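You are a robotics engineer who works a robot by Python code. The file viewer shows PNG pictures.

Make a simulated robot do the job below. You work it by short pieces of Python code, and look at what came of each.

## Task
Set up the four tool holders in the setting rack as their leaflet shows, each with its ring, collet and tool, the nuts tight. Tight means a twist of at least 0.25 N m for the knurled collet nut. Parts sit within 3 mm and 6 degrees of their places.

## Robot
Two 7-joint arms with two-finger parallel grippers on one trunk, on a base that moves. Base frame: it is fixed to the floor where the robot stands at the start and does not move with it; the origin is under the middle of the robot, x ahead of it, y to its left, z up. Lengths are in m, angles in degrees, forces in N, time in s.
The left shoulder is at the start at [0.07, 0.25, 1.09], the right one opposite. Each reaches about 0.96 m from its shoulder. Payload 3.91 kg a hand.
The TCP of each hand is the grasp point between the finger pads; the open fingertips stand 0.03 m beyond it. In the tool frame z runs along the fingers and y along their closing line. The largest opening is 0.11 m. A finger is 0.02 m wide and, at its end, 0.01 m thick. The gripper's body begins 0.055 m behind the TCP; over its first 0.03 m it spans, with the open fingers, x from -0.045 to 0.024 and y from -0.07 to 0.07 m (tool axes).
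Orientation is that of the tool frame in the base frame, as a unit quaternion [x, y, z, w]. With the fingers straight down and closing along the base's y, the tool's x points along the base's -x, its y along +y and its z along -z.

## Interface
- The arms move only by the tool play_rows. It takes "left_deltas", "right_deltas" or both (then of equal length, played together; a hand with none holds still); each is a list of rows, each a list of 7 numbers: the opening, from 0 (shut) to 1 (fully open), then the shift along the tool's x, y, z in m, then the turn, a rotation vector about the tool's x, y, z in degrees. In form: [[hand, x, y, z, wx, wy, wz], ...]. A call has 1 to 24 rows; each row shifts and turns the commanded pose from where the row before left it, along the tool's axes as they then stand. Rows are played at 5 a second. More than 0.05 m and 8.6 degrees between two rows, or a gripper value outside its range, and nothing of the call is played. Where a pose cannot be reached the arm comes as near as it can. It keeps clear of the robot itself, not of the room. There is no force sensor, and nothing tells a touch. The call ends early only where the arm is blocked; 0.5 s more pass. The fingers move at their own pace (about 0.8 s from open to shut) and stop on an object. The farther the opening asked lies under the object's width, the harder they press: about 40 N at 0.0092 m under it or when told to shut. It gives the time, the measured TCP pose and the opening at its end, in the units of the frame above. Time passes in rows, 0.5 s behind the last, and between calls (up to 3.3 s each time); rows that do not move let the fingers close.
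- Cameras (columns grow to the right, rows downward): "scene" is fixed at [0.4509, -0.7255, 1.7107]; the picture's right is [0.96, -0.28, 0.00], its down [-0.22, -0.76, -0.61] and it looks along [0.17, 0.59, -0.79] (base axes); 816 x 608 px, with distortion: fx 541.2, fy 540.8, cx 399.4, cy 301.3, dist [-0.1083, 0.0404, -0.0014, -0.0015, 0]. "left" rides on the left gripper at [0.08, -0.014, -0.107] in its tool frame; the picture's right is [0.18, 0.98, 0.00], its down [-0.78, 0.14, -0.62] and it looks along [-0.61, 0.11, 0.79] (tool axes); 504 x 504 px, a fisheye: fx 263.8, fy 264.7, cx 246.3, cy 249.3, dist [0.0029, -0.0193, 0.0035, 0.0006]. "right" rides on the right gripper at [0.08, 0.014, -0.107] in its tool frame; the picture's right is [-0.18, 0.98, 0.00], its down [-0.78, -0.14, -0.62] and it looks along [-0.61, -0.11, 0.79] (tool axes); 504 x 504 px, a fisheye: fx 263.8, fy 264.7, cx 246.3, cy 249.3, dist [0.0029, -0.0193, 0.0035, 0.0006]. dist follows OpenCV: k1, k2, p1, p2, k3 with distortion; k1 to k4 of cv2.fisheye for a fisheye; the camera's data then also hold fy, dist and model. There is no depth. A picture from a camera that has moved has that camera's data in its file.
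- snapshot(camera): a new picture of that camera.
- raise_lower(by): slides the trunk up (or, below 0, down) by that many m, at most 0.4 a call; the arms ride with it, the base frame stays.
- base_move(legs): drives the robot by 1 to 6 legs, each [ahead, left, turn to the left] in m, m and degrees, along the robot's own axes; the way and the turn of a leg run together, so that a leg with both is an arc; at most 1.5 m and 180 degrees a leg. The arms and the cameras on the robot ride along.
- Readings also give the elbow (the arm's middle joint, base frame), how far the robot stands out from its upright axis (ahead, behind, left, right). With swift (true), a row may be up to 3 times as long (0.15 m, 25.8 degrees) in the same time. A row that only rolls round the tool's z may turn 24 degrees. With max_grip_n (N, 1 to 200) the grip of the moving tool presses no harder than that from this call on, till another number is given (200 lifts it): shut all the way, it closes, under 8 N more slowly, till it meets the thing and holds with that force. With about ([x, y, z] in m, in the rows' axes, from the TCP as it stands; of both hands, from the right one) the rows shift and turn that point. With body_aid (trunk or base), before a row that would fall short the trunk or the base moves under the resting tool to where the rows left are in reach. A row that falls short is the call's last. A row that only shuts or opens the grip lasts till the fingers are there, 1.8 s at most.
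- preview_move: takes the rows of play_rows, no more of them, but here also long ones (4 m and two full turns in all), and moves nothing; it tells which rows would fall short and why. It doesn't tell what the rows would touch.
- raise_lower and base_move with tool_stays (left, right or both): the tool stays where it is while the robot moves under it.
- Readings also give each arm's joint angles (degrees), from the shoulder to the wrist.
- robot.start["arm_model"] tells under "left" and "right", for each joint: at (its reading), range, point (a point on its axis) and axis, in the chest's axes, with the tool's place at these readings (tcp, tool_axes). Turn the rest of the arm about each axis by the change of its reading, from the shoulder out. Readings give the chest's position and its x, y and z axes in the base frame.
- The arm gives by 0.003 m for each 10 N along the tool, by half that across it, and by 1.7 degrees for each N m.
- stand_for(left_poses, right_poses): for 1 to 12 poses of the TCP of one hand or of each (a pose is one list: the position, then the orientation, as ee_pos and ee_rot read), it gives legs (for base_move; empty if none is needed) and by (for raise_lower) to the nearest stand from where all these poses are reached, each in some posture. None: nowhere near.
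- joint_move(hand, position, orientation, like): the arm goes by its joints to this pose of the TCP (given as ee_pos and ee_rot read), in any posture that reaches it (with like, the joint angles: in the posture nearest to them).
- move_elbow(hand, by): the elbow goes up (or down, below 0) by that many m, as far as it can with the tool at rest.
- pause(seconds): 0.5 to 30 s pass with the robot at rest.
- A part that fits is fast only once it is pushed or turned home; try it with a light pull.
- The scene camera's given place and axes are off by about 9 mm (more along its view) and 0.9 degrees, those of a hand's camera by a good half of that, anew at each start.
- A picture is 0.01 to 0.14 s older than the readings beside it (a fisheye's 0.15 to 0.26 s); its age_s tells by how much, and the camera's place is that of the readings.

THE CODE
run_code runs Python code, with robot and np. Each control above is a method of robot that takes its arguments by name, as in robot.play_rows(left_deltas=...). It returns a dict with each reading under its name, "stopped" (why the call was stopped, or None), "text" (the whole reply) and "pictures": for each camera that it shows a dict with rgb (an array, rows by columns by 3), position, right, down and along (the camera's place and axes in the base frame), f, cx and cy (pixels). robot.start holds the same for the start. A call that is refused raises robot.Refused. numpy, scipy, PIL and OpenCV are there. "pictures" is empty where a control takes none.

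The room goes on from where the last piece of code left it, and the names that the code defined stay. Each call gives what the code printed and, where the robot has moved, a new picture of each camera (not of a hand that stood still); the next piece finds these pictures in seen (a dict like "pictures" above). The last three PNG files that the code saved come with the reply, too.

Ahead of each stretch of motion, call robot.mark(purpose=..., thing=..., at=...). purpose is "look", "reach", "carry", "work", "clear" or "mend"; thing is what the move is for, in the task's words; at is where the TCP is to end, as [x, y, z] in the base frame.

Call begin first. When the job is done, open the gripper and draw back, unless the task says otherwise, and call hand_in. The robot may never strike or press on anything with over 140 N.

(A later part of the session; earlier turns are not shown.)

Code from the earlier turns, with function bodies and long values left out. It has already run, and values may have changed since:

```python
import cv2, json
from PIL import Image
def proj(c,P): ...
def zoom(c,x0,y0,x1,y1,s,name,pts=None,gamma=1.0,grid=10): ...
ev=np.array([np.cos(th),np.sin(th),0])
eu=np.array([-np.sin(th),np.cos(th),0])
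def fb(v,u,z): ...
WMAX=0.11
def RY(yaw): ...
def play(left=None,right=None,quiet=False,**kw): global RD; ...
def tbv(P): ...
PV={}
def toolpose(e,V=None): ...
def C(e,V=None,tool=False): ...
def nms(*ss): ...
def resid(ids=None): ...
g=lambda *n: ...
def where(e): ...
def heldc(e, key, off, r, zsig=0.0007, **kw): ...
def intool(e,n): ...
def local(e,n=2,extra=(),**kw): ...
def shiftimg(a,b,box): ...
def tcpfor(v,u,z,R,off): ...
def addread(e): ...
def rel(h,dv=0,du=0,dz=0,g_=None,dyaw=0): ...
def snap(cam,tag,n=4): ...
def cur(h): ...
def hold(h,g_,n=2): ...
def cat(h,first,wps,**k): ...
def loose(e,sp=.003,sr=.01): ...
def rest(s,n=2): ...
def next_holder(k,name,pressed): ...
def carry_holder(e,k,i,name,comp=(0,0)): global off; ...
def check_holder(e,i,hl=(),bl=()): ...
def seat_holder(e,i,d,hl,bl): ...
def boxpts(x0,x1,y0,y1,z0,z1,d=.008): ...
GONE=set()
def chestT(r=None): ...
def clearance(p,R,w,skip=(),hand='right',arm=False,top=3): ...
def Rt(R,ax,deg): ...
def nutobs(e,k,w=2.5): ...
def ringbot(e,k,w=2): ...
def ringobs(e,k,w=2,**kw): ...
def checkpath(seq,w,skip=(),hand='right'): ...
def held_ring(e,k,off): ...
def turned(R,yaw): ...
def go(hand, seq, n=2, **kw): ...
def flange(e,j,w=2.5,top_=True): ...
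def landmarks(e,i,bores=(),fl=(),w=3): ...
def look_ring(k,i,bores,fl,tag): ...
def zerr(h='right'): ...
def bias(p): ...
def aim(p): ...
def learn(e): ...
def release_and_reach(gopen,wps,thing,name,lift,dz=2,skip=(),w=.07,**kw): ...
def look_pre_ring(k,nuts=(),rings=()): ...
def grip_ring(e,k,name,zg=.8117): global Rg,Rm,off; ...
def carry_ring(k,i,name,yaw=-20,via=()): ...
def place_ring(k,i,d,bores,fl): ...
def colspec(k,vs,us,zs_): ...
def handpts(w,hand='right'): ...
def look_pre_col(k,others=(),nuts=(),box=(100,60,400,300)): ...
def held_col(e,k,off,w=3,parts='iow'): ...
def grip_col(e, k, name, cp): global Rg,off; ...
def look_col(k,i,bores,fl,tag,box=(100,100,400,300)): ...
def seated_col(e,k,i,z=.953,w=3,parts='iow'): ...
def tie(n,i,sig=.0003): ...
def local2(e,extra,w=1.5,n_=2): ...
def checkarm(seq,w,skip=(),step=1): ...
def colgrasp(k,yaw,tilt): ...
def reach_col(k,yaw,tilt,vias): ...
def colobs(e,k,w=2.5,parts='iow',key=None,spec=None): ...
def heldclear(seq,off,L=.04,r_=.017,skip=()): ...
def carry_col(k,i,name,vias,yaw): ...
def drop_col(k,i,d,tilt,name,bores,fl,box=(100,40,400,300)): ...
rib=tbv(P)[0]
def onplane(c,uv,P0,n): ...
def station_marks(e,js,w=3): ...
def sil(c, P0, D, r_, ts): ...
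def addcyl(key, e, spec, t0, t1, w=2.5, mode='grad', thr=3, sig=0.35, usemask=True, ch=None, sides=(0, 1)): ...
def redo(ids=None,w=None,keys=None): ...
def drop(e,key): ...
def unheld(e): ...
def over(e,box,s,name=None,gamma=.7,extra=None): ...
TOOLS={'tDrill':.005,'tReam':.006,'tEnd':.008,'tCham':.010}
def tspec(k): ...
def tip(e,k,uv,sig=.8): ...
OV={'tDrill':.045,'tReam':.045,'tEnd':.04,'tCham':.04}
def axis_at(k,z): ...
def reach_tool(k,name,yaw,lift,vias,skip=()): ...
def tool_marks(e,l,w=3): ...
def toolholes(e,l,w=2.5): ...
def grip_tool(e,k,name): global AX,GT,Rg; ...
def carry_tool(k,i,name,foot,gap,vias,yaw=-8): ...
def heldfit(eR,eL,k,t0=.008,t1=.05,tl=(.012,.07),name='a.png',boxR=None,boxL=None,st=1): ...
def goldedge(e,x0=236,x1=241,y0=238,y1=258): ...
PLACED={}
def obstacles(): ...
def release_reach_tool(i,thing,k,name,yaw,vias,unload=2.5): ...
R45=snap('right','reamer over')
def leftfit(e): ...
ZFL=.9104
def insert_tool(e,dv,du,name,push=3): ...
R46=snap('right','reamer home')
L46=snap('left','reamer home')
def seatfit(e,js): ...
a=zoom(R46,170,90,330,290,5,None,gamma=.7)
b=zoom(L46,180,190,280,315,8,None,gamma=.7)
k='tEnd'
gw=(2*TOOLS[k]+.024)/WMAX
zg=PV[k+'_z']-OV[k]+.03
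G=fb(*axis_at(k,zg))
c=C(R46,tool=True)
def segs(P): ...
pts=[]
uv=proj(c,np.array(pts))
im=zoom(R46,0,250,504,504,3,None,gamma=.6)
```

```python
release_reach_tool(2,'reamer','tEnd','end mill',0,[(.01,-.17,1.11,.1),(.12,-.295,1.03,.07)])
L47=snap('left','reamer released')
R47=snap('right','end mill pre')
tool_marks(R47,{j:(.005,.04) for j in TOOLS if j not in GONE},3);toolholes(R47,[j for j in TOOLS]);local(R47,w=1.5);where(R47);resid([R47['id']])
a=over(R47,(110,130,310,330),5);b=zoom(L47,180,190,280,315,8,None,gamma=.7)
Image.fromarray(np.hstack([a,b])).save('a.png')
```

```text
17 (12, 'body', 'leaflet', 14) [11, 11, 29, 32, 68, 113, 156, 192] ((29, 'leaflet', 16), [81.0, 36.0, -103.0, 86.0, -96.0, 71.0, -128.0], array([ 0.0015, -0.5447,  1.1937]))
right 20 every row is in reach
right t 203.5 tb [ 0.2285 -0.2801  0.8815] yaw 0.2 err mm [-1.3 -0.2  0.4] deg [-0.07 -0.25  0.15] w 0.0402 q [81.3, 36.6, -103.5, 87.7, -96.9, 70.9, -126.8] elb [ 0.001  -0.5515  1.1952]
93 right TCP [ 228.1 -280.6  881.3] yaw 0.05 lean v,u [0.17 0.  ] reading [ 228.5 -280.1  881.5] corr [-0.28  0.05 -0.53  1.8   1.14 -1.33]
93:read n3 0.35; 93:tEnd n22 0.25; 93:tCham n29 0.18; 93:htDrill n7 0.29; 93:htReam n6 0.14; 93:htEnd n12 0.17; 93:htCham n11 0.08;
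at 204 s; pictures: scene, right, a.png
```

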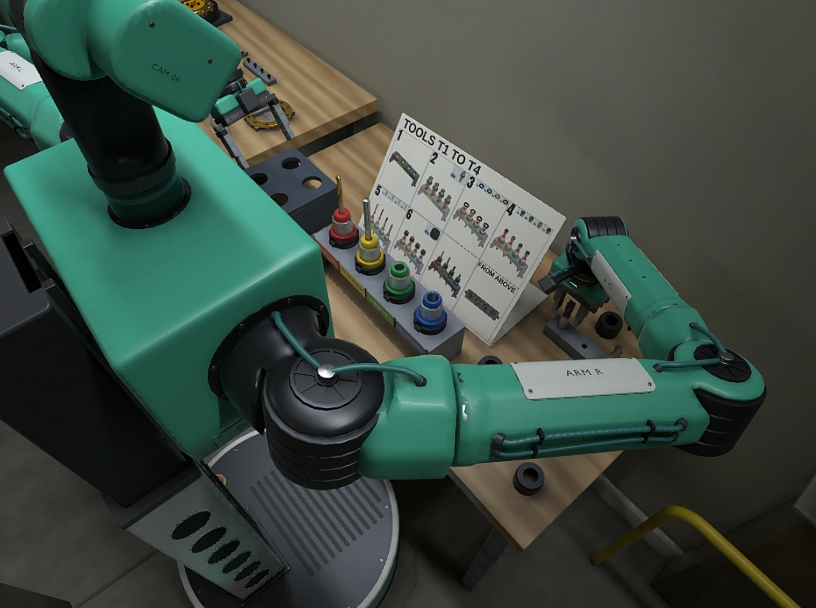

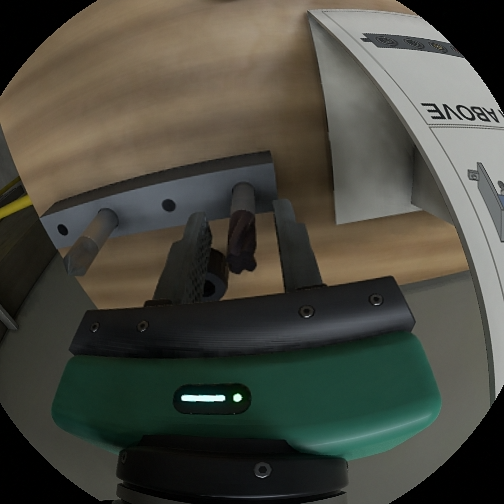

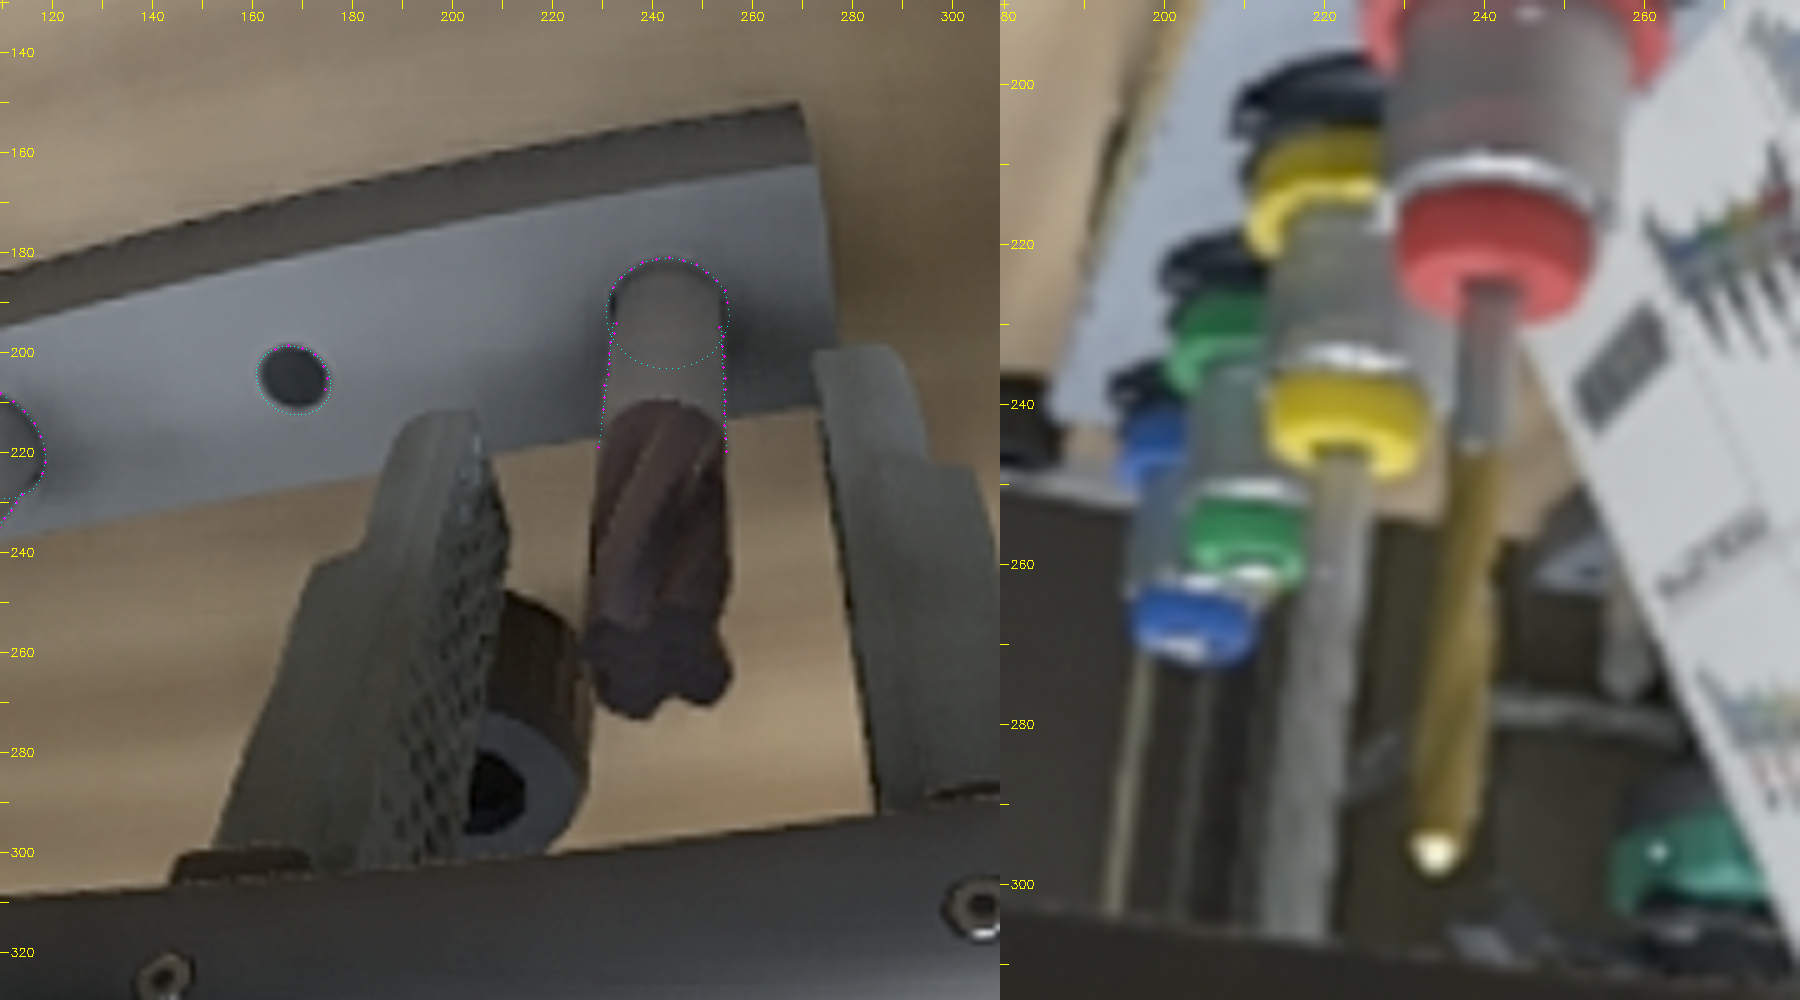

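```python
learn(R47)
R48=grip_tool(R47,'tEnd','end mill')
a=over(R48,(130,130,330,330),5);b=zoom(R47,130,130,330,330,5,None,gamma=.7)
Image.fromarray(np.hstack([a,b])).save('a.png')
```

```text
bias [-1.7 -0.8  0.1]
shift [1.0782 0.0009 0.0032]
right t 205.0 tb [ 0.2305 -0.282   0.8804] yaw 0.1 err mm [-0.3 -2.1 -0.7] deg [ 0.27 -0.18  0.15] w 0.0154 q [81.2, 36.6, -103.4, 87.5, -96.8, 70.7, -126.9] elb [ 0.0027 -0.5494  1.1922]
axis in tool: foot [  0.3038  -0.8344 100.043 ] tip [ 0.0893 -0.2889 -9.6764]
94 right TCP [ 229.3 -280.2  880.5] yaw 0.06 lean v,u [0.21 0.22] reading [ 230.5 -282.   880.4] corr [-0.56 -0.41  0.25 -1.45  0.36 -0.21]
at 205 s; pictures: scene, right, a.png
```

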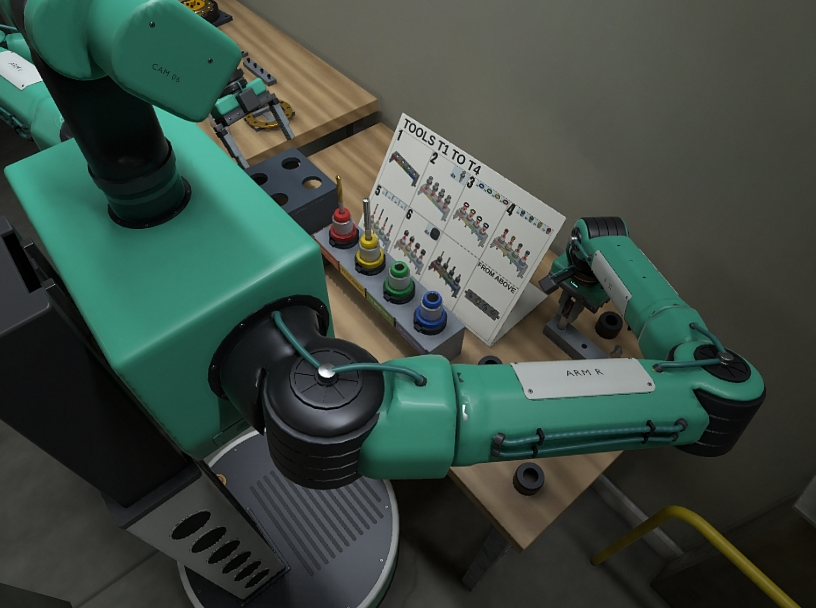

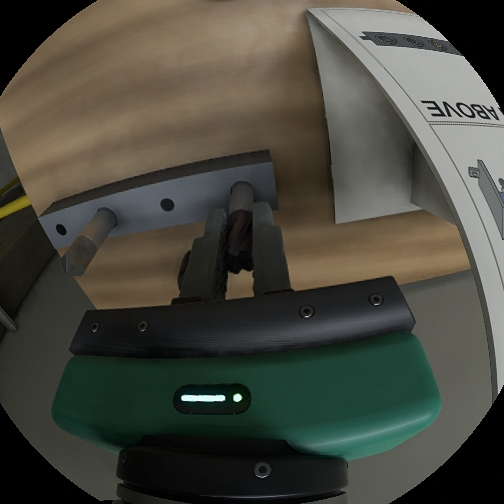

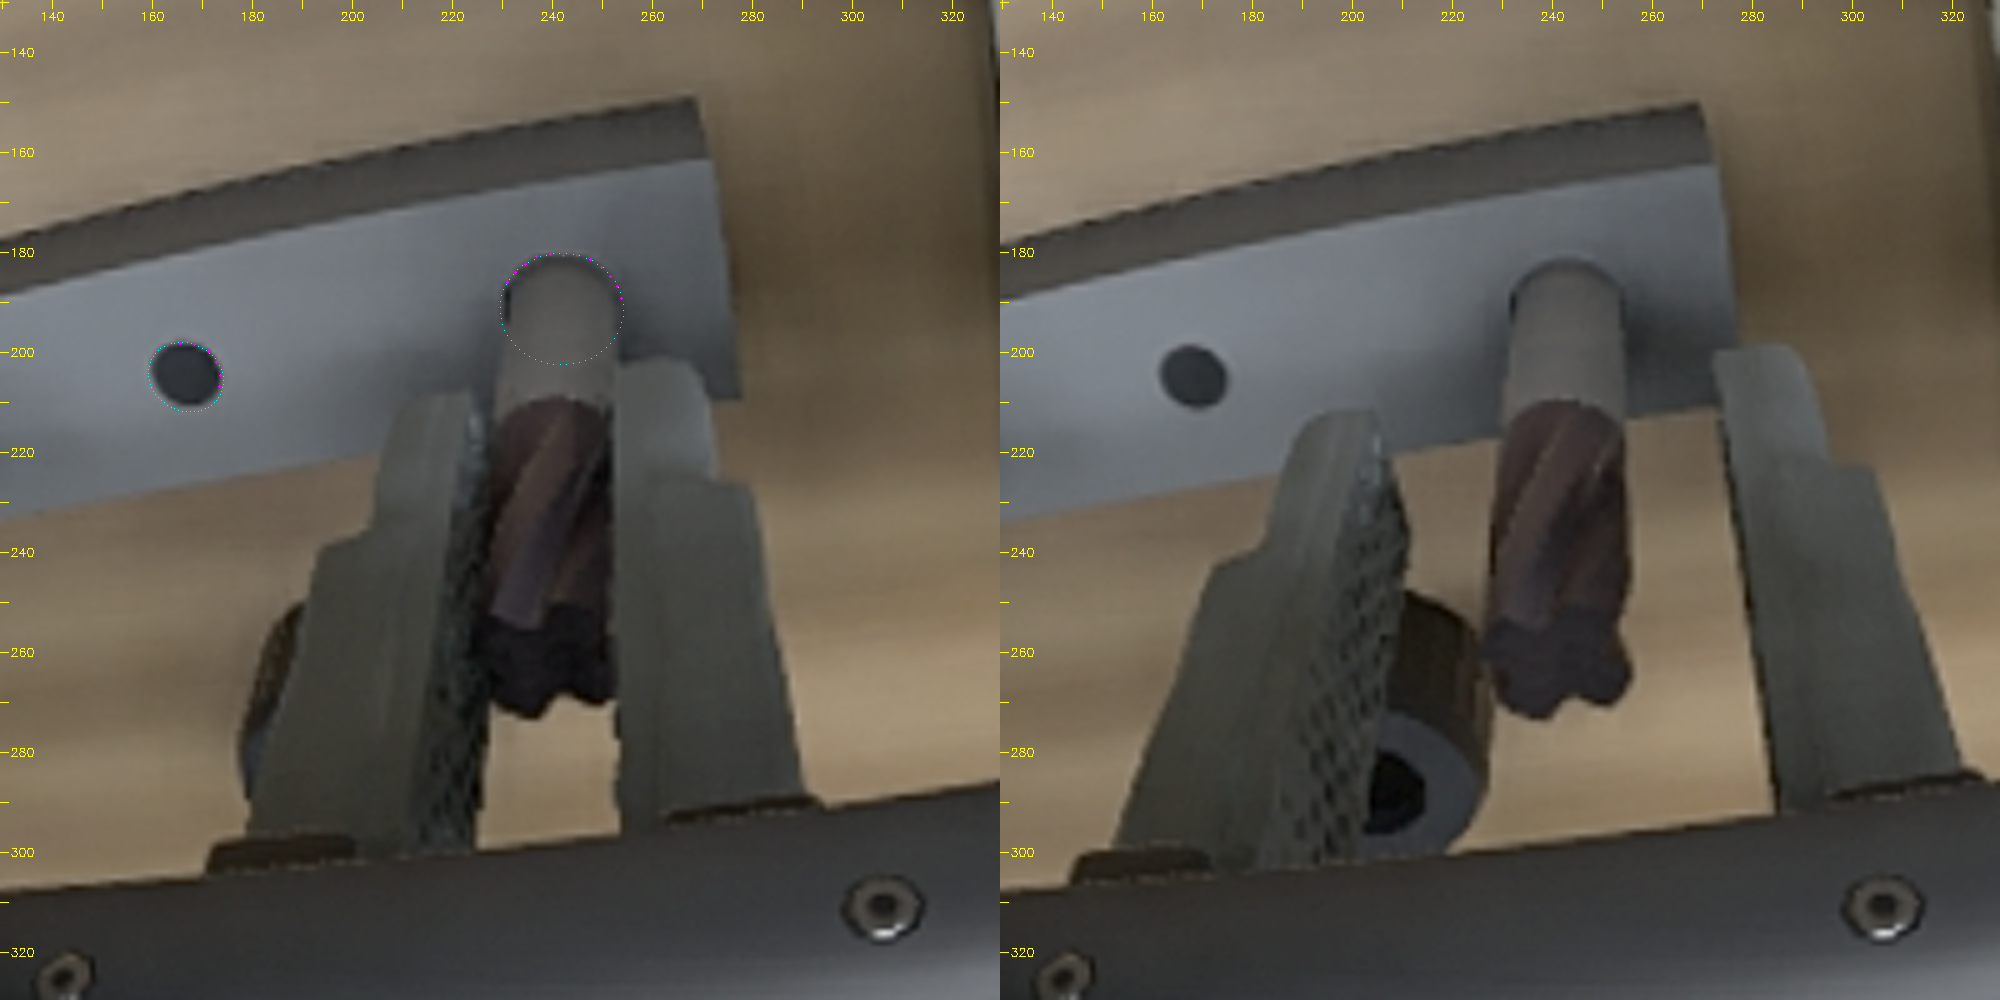

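```python
carry_tool('tEnd',3,'end mill',AX[0],.004,[(.11,-.29,0,.07),(.003,-.18,0,.08)],yaw=0)
R49=snap('right','end mill over');L49=snap('left','end mill over')
def overfit(e,js):
    station_marks(e,js,w=3)
    for j in PLACED: drop(e,f"sc{'RYGB'[j-1]}i")
    local(e,w=1.5);where(e);resid([e['id']])
overfit(R49,[1,2,3,4]);leftfit(L49)
F,S=heldfit(R49,L49,'tEnd',t0=.004,t1=.035,tl=(.012,.055),st=3)
```

```text
15 (12, 'body', 'leaflet', 0) ((32, 'leaflet', 0), [97.0, 14.0, -96.0, 117.0, -86.0, 83.0, -78.0], array([ 0.0622, -0.4054,  1.2933])) (21, 'holder3', 8)
right 15 every row is in reach
right t 208.6 tb [ 0.001  -0.0434  1.0575] yaw 0.0 err mm [-3.  -1.3 -1.8] deg [-0.09 -0.13  0.04] w 0.0154 q [96.3, 14.6, -96.3, 117.9, -87.0, 83.2, -77.0] elb [ 0.061  -0.4073  1.2924]
95 right TCP [   1.4  -44.1 1058. ] yaw 0.13 lean v,u [ 0.21 -0.14] reading [   1.   -43.4 1057.5] corr [ 1.24 -0.72 -0.4   0.16 -1.91 -0.4 ]
95:read n3 0.70; 95:scRo n5 0.32; 95:scRw n13 0.23; 95:ro1 n10 0.35; 95:flb1 n14 0.13; 95:scYo n5 0.72; 95:scYw n16 0.32; 95:ro2 n16 0.17; 95:flb2 n11 0.24; 95:scGi n18 0.36; 95:scGw n17 0.21; 95:ro3 n18 0.21; 95:flb3 n12 0.13; 95:scBi n27 0.54; 95:scBo n8 0.20; 95:scBw n15 0.28; 95:ro4 n10 0.24; 95:flb4 n13 0.54; 
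pred foot [  1.4632 -45.2055 957.9329] lean [-0.0943  0.4296]
foot [  1.5886 -45.1651 962.1582] sd [np.float64(0.32), np.float64(0.14), np.float64(0.97)] lean [-0.1925  0.3736] collet-foot [-0.131   1.294  -7.7306]
at 209 s; pictures: scene, right, a.png
```

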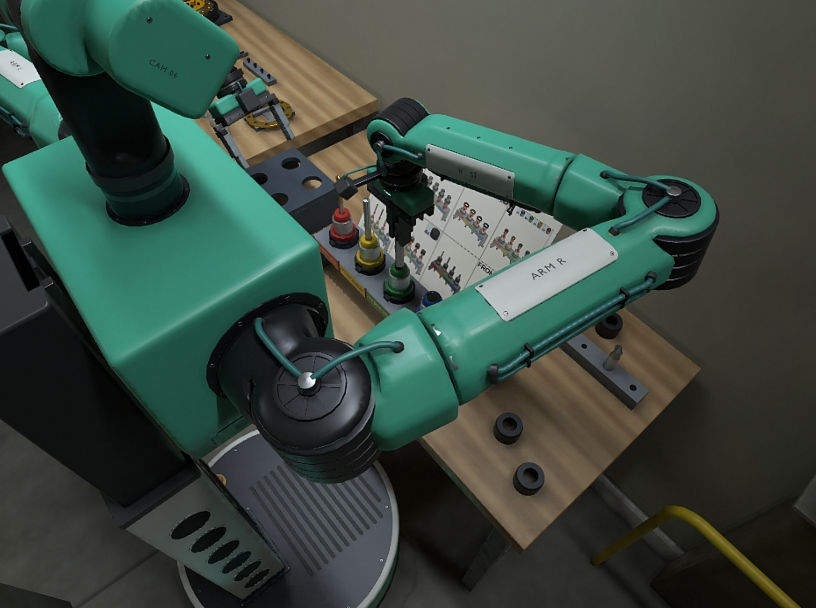

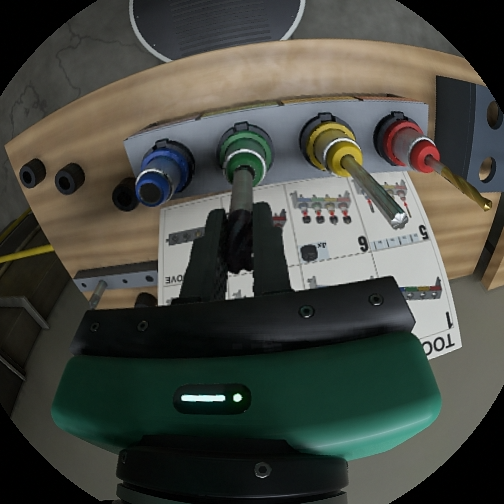

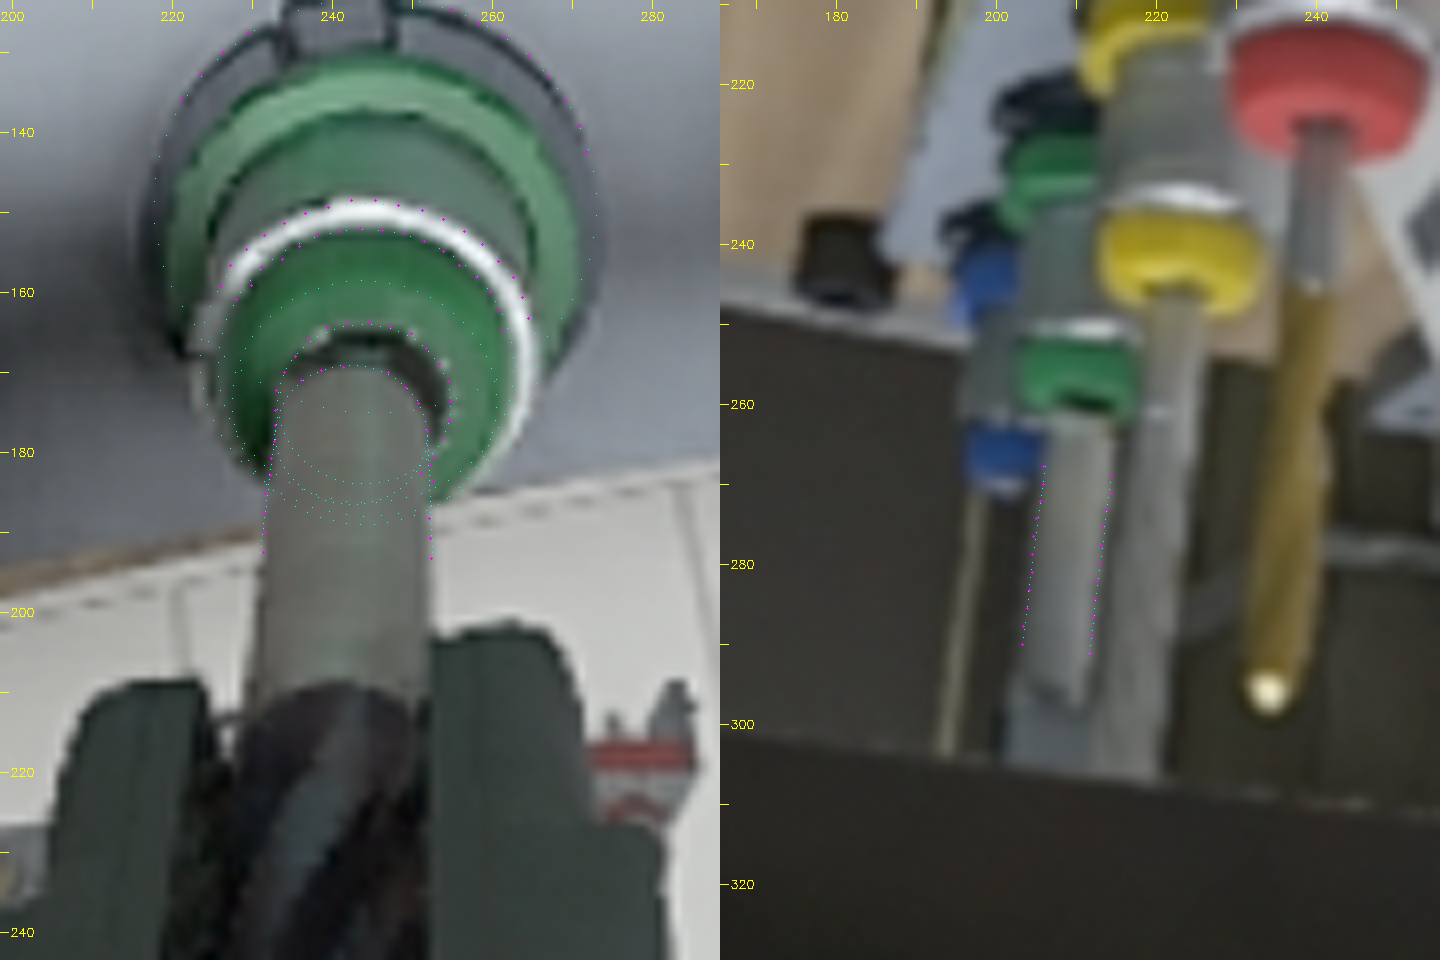

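```python
learn(R49)
insert_tool(R49,-.1,1.2,'end mill')
R50=snap('right','end mill home');L50=snap('left','end mill home')
PLACED[3]=(.008,1.022)
seatfit(R50,[1,2,3,4])
a=zoom(R50,170,90,330,290,5,None,gamma=.7);b=zoom(L50,180,190,280,315,8,None,gamma=.7)
Image.fromarray(np.hstack([a,b])).save('a.png')
```

```text
bias [-2.6 -2.  -1.3]
way 47.532909288333315 z0 -1.8146468671953464
right t 210.5 tb [-0.0004 -0.0436  1.0413] yaw 0.0 err mm [-4.3 -2.7 -1. ] deg [-0.07 -0.25  0.04] w 0.0154 q [94.9, 14.2, -97.7, 117.9, -89.1, 82.2, -76.5] elb [ 0.063  -0.404   1.2842]
zerr -1.0146468671956566
right t 212.8 tb [ 0.0016 -0.0432  1.0109] yaw 0.0 err mm [-2.2 -2.3  2.1] deg [ 0.04 -0.22  0.04] w 0.0154 q [92.2, 14.0, -100.2, 117.4, -93.0, 80.4, -76.4] elb [ 0.0633 -0.4035  1.2623]
zerr 2.118262421137773
97 right TCP [   1.1  -42.7 1010.1] yaw 0.21 lean v,u [0.24 0.11] reading [   1.6  -43.2 1010.9] corr [-0.81 -0.42 -0.19  2.8   2.23  1.13]
foot [  1.1874 -43.3769 910.1032] tip [   0.9477  -43.0356 1019.8233]
at 213 s; pictures: scene, right, a.png
```

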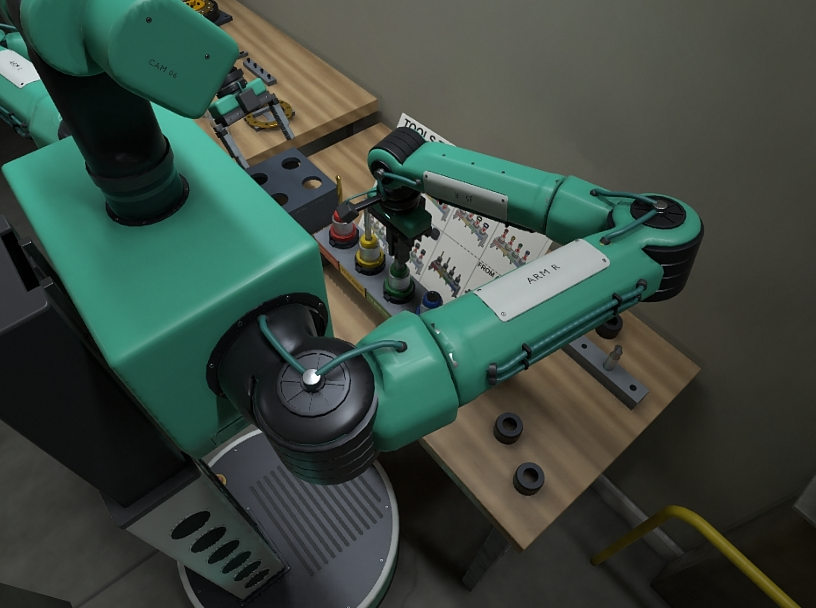

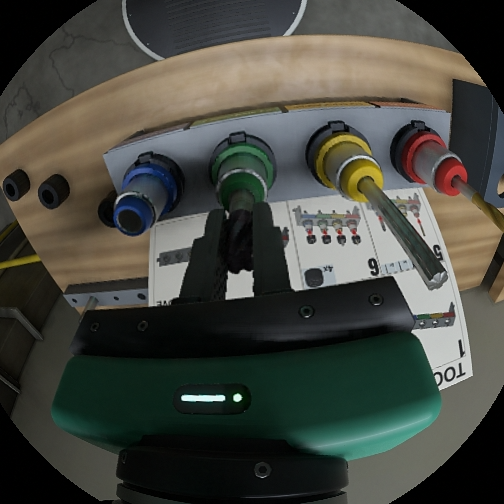

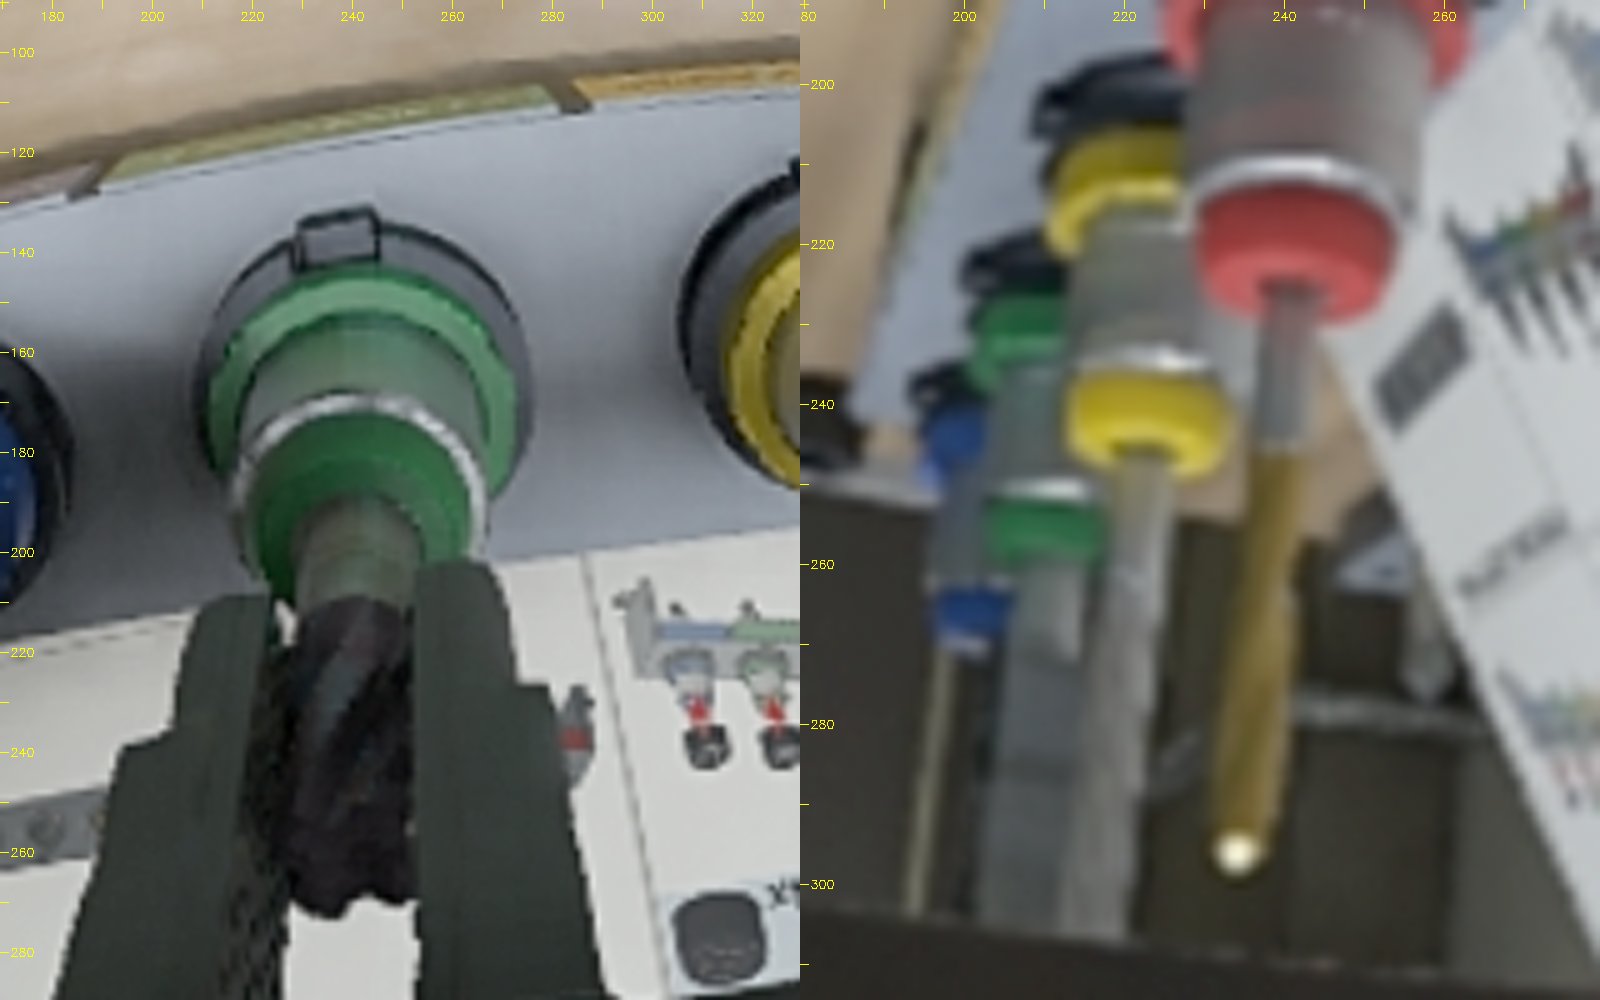

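```python
release_reach_tool(3,'end mill','tCham','chamfer mill',0,[(.02,-.2,1.075,.1),(.14,-.37,1.01,.07)])
L51=snap('left','end mill released')
R51=snap('right','chamfer pre')
tool_marks(R51,{j:(.005,.04) for j in TOOLS if j not in GONE},3);toolholes(R51,[j for j in TOOLS]);local(R51,w=1.5);where(R51);resid([R51['id']])
a=over(R51,(140,130,340,330),5);b=zoom(L51,180,190,280,315,8,None,gamma=.7)
Image.fromarray(np.hstack([a,b])).save('a.png')
```

```text
17 (33, 'body', 'tool2', 0) [12, 12, 28, 29, 57, 98, 136, 171] ((126, 'tCham', 16), [80.0, 47.0, -104.0, 85.0, -95.0, 68.0, -140.0], array([-0.0465, -0.6058,  1.2014]))
right 20 every row is in reach
right t 217.7 tb [ 0.2285 -0.4018  0.8742] yaw 0.0 err mm [-0.2 -2.1  1. ] deg [-0.07 -0.25  0.04] w 0.0442 q [80.7, 48.0, -103.8, 86.6, -95.6, 68.9, -139.4] elb [-0.0509 -0.6144  1.2015]
100 right TCP [ 228.2 -400.9  873.2] yaw 0.18 lean v,u [0.1  0.03] reading [ 228.5 -401.8  874.2] corr [-0.09  0.78  0.01  1.02  1.03  1.5 ]
100:read n3 1.01; 100:tCham n23 0.33; 100:htDrill n8 0.28; 100:htReam n8 0.38; 100:htEnd n10 0.22; 100:htCham n15 0.27;
at 218 s; pictures: scene, right, a.png
```

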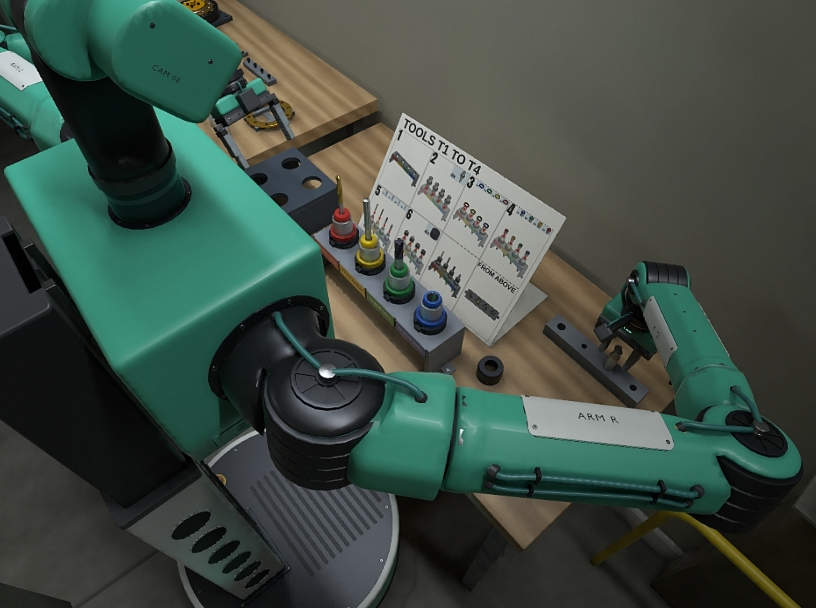

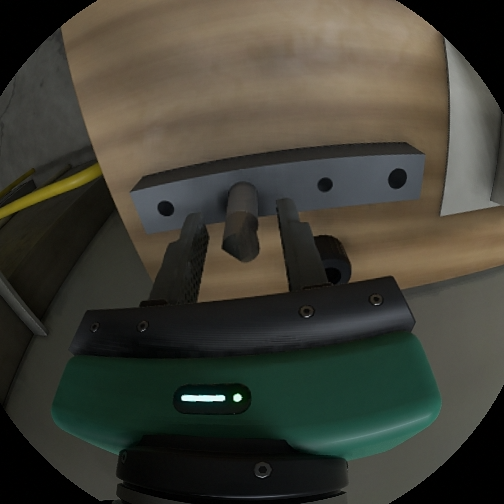

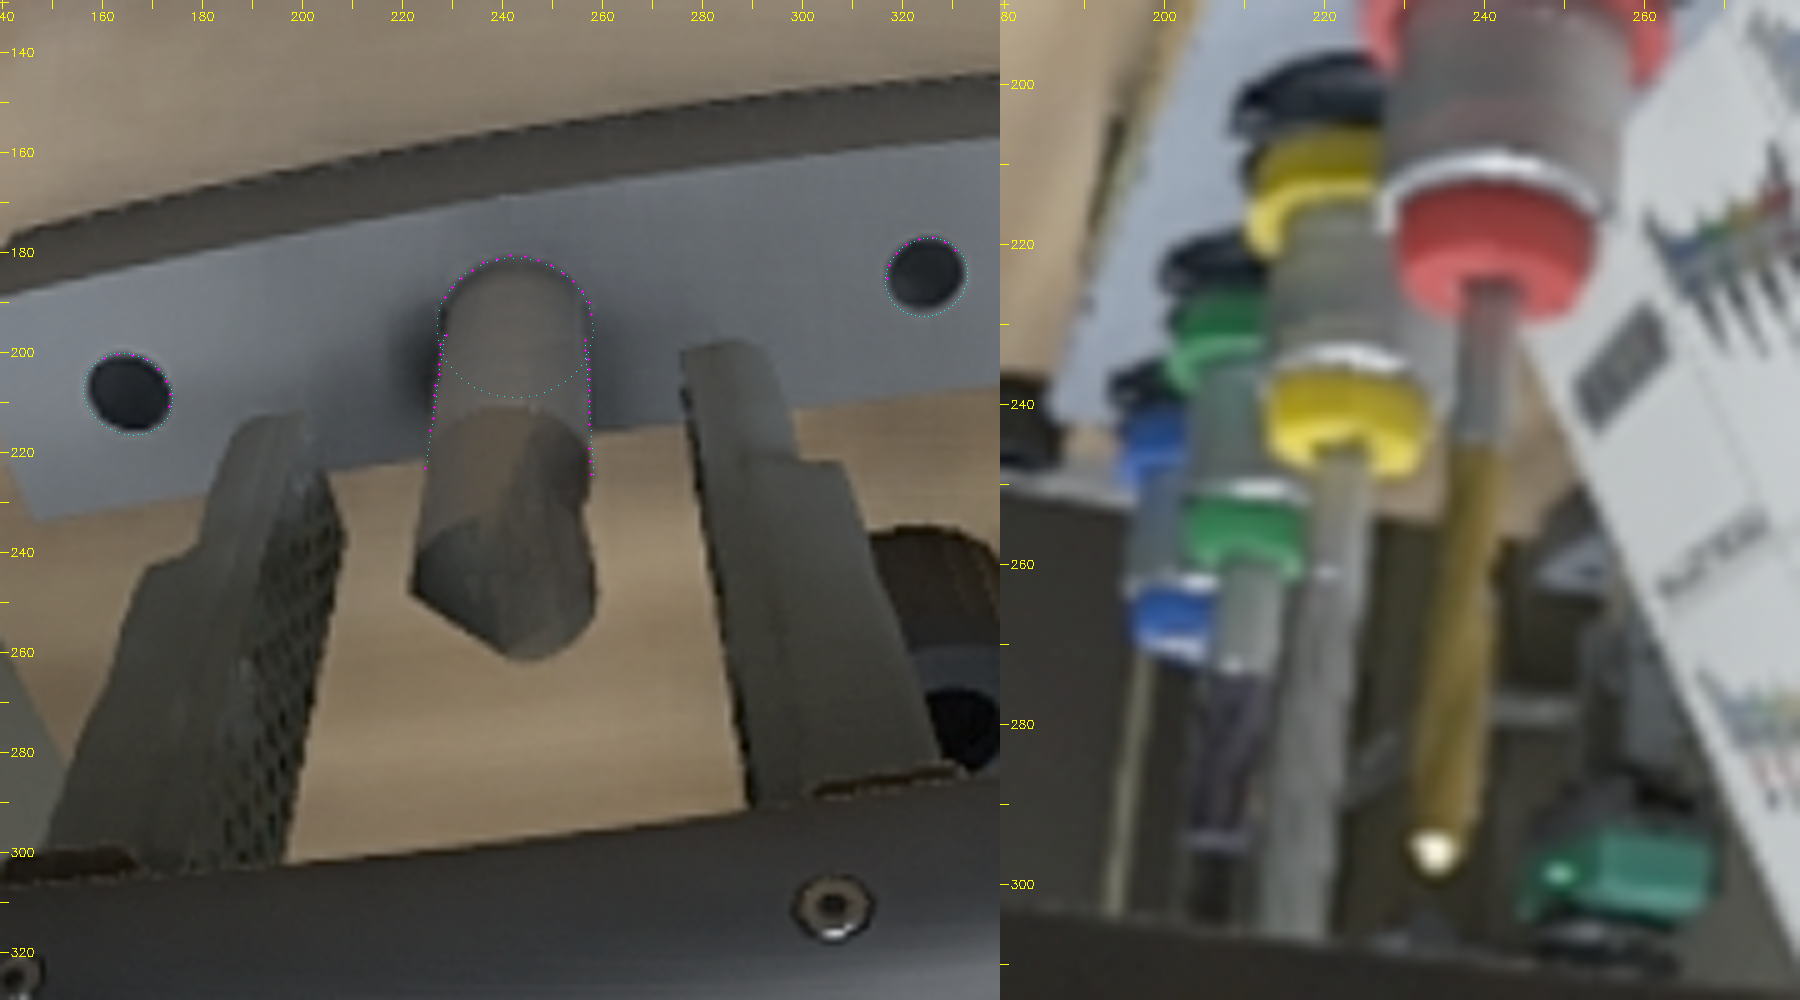

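```python
learn(R51)
R52=grip_tool(R51,'tCham','chamfer mill')
a=over(R52,(130,130,330,330),5);b=zoom(R51,130,130,330,330,5,None,gamma=.7)
Image.fromarray(np.hstack([a,b])).save('a.png')
```

```text
bias [-0.4 -1.3 -0. ]
shift [-0.0013  0.4195  0.0002]
right t 219.7 tb [ 0.2281 -0.4001  0.8729] yaw 0.2 err mm [-0.6 -0.8 -0.3] deg [-0.34 -0.07  0.15] w 0.0193 q [82.3, 47.6, -105.6, 86.7, -94.5, 68.6, -139.2] elb [-0.0486 -0.608   1.2015]
axis in tool: foot [ 0.1294 -0.6018 92.7836] tip [ 0.5037 -0.6252 -9.3442]
101 right TCP [ 228.3 -400.2  873.3] yaw 0.14 lean v,u [-0.19 -0.12] reading [ 228.1 -400.1  872.9] corr [-1.66 -1.37 -0.31 -1.11  2.56  0.42]
at 220 s; pictures: scene, right, a.png
```

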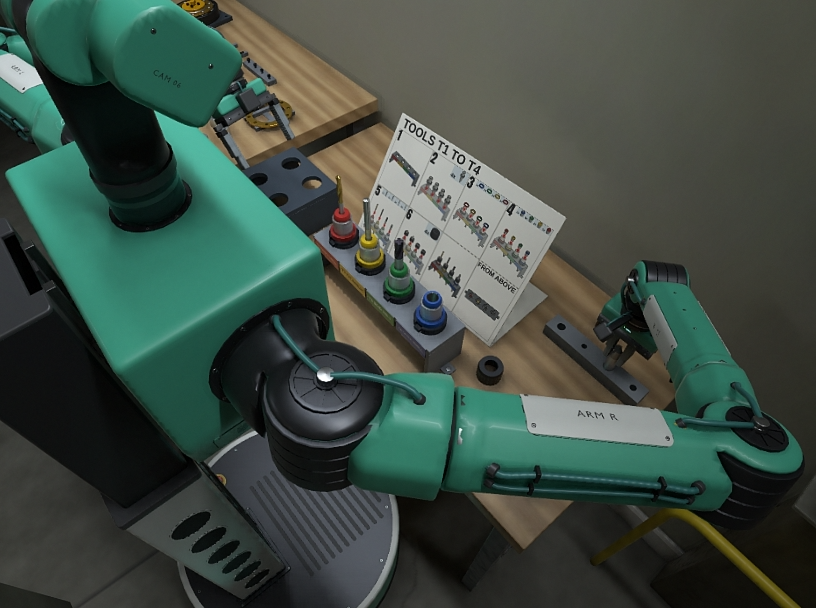

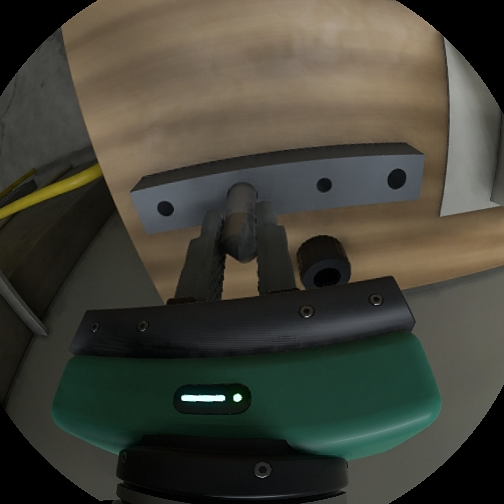

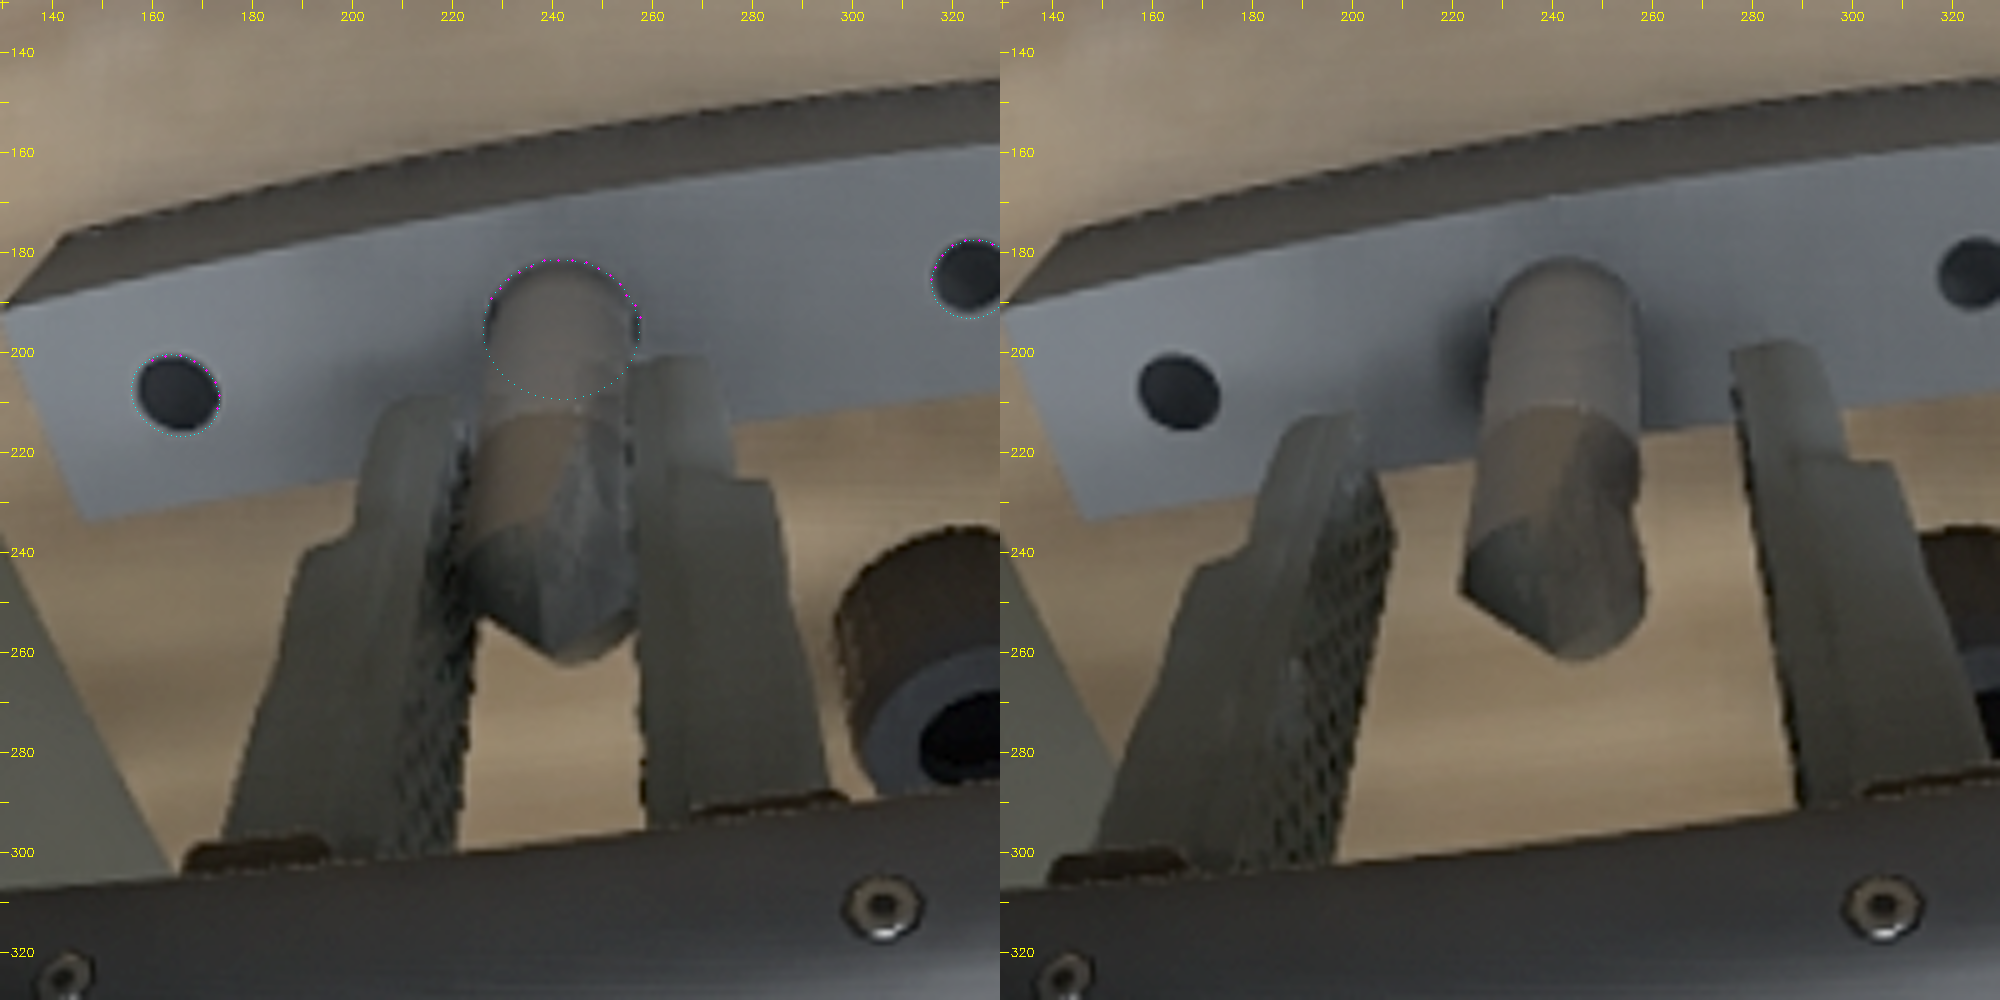

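```python
carry_tool('tCham',4,'chamfer mill',AX[0],.004,[(.09,-.3,0,.09)],yaw=0)
R53=snap('right','chamfer over');L53=snap('left','chamfer over')
overfit(R53,[2,3,4]);leftfit(L53)
F,S=heldfit(R53,L53,'tCham',t0=.004,t1=.035,tl=(.012,.05),st=4)
```

```text
14 (43, 'finger', 'block', 0) ((133, 'wall', 0), [98.0, 28.0, -99.0, 126.0, -87.0, 82.0, -83.0], array([ 0.0297, -0.4981,  1.2932])) (20, 'holder4', 7)
right 14 every row is in reach
right t 223.0 tb [ 0.0011 -0.133   1.0499] yaw 0.3 err mm [-2.2 -0.9 -2.5] deg [-0.22 -0.04  0.26] w 0.0193 q [97.6, 28.5, -98.3, 127.1, -87.5, 82.4, -81.9] elb [ 0.0271 -0.5024  1.291 ]
102 right TCP [   0.7 -132.7 1050. ] yaw 0.14 lean v,u [-0.1  -0.14] reading [   1.1 -133.  1049.9] corr [-0.86  0.57 -1.59  2.36  3.62 -1.32]
102:read n3 0.22; 102:scYo n5 0.36; 102:scYw n13 0.53; 102:ro2 n8 0.23; 102:flb2 n14 0.10; 102:scGw n16 0.76; 102:ro3 n15 0.17; 102:flb3 n11 0.12; 102:scBi n22 0.46; 102:scBw n17 0.50; 102:ro4 n18 0.14; 102:flb4 n12 0.22; 
pred foot [   0.4339 -133.5133  957.2642] lean [-0.1061  0.1265]
foot [  -3.0482 -132.1774  964.5192] sd [np.float64(0.32), np.float64(0.14), np.float64(0.99)] lean [-0.6456  0.3638] collet-foot [ 4.3603 -1.3694 -9.604 ]
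at 223 s; pictures: scene, right, a.png
```

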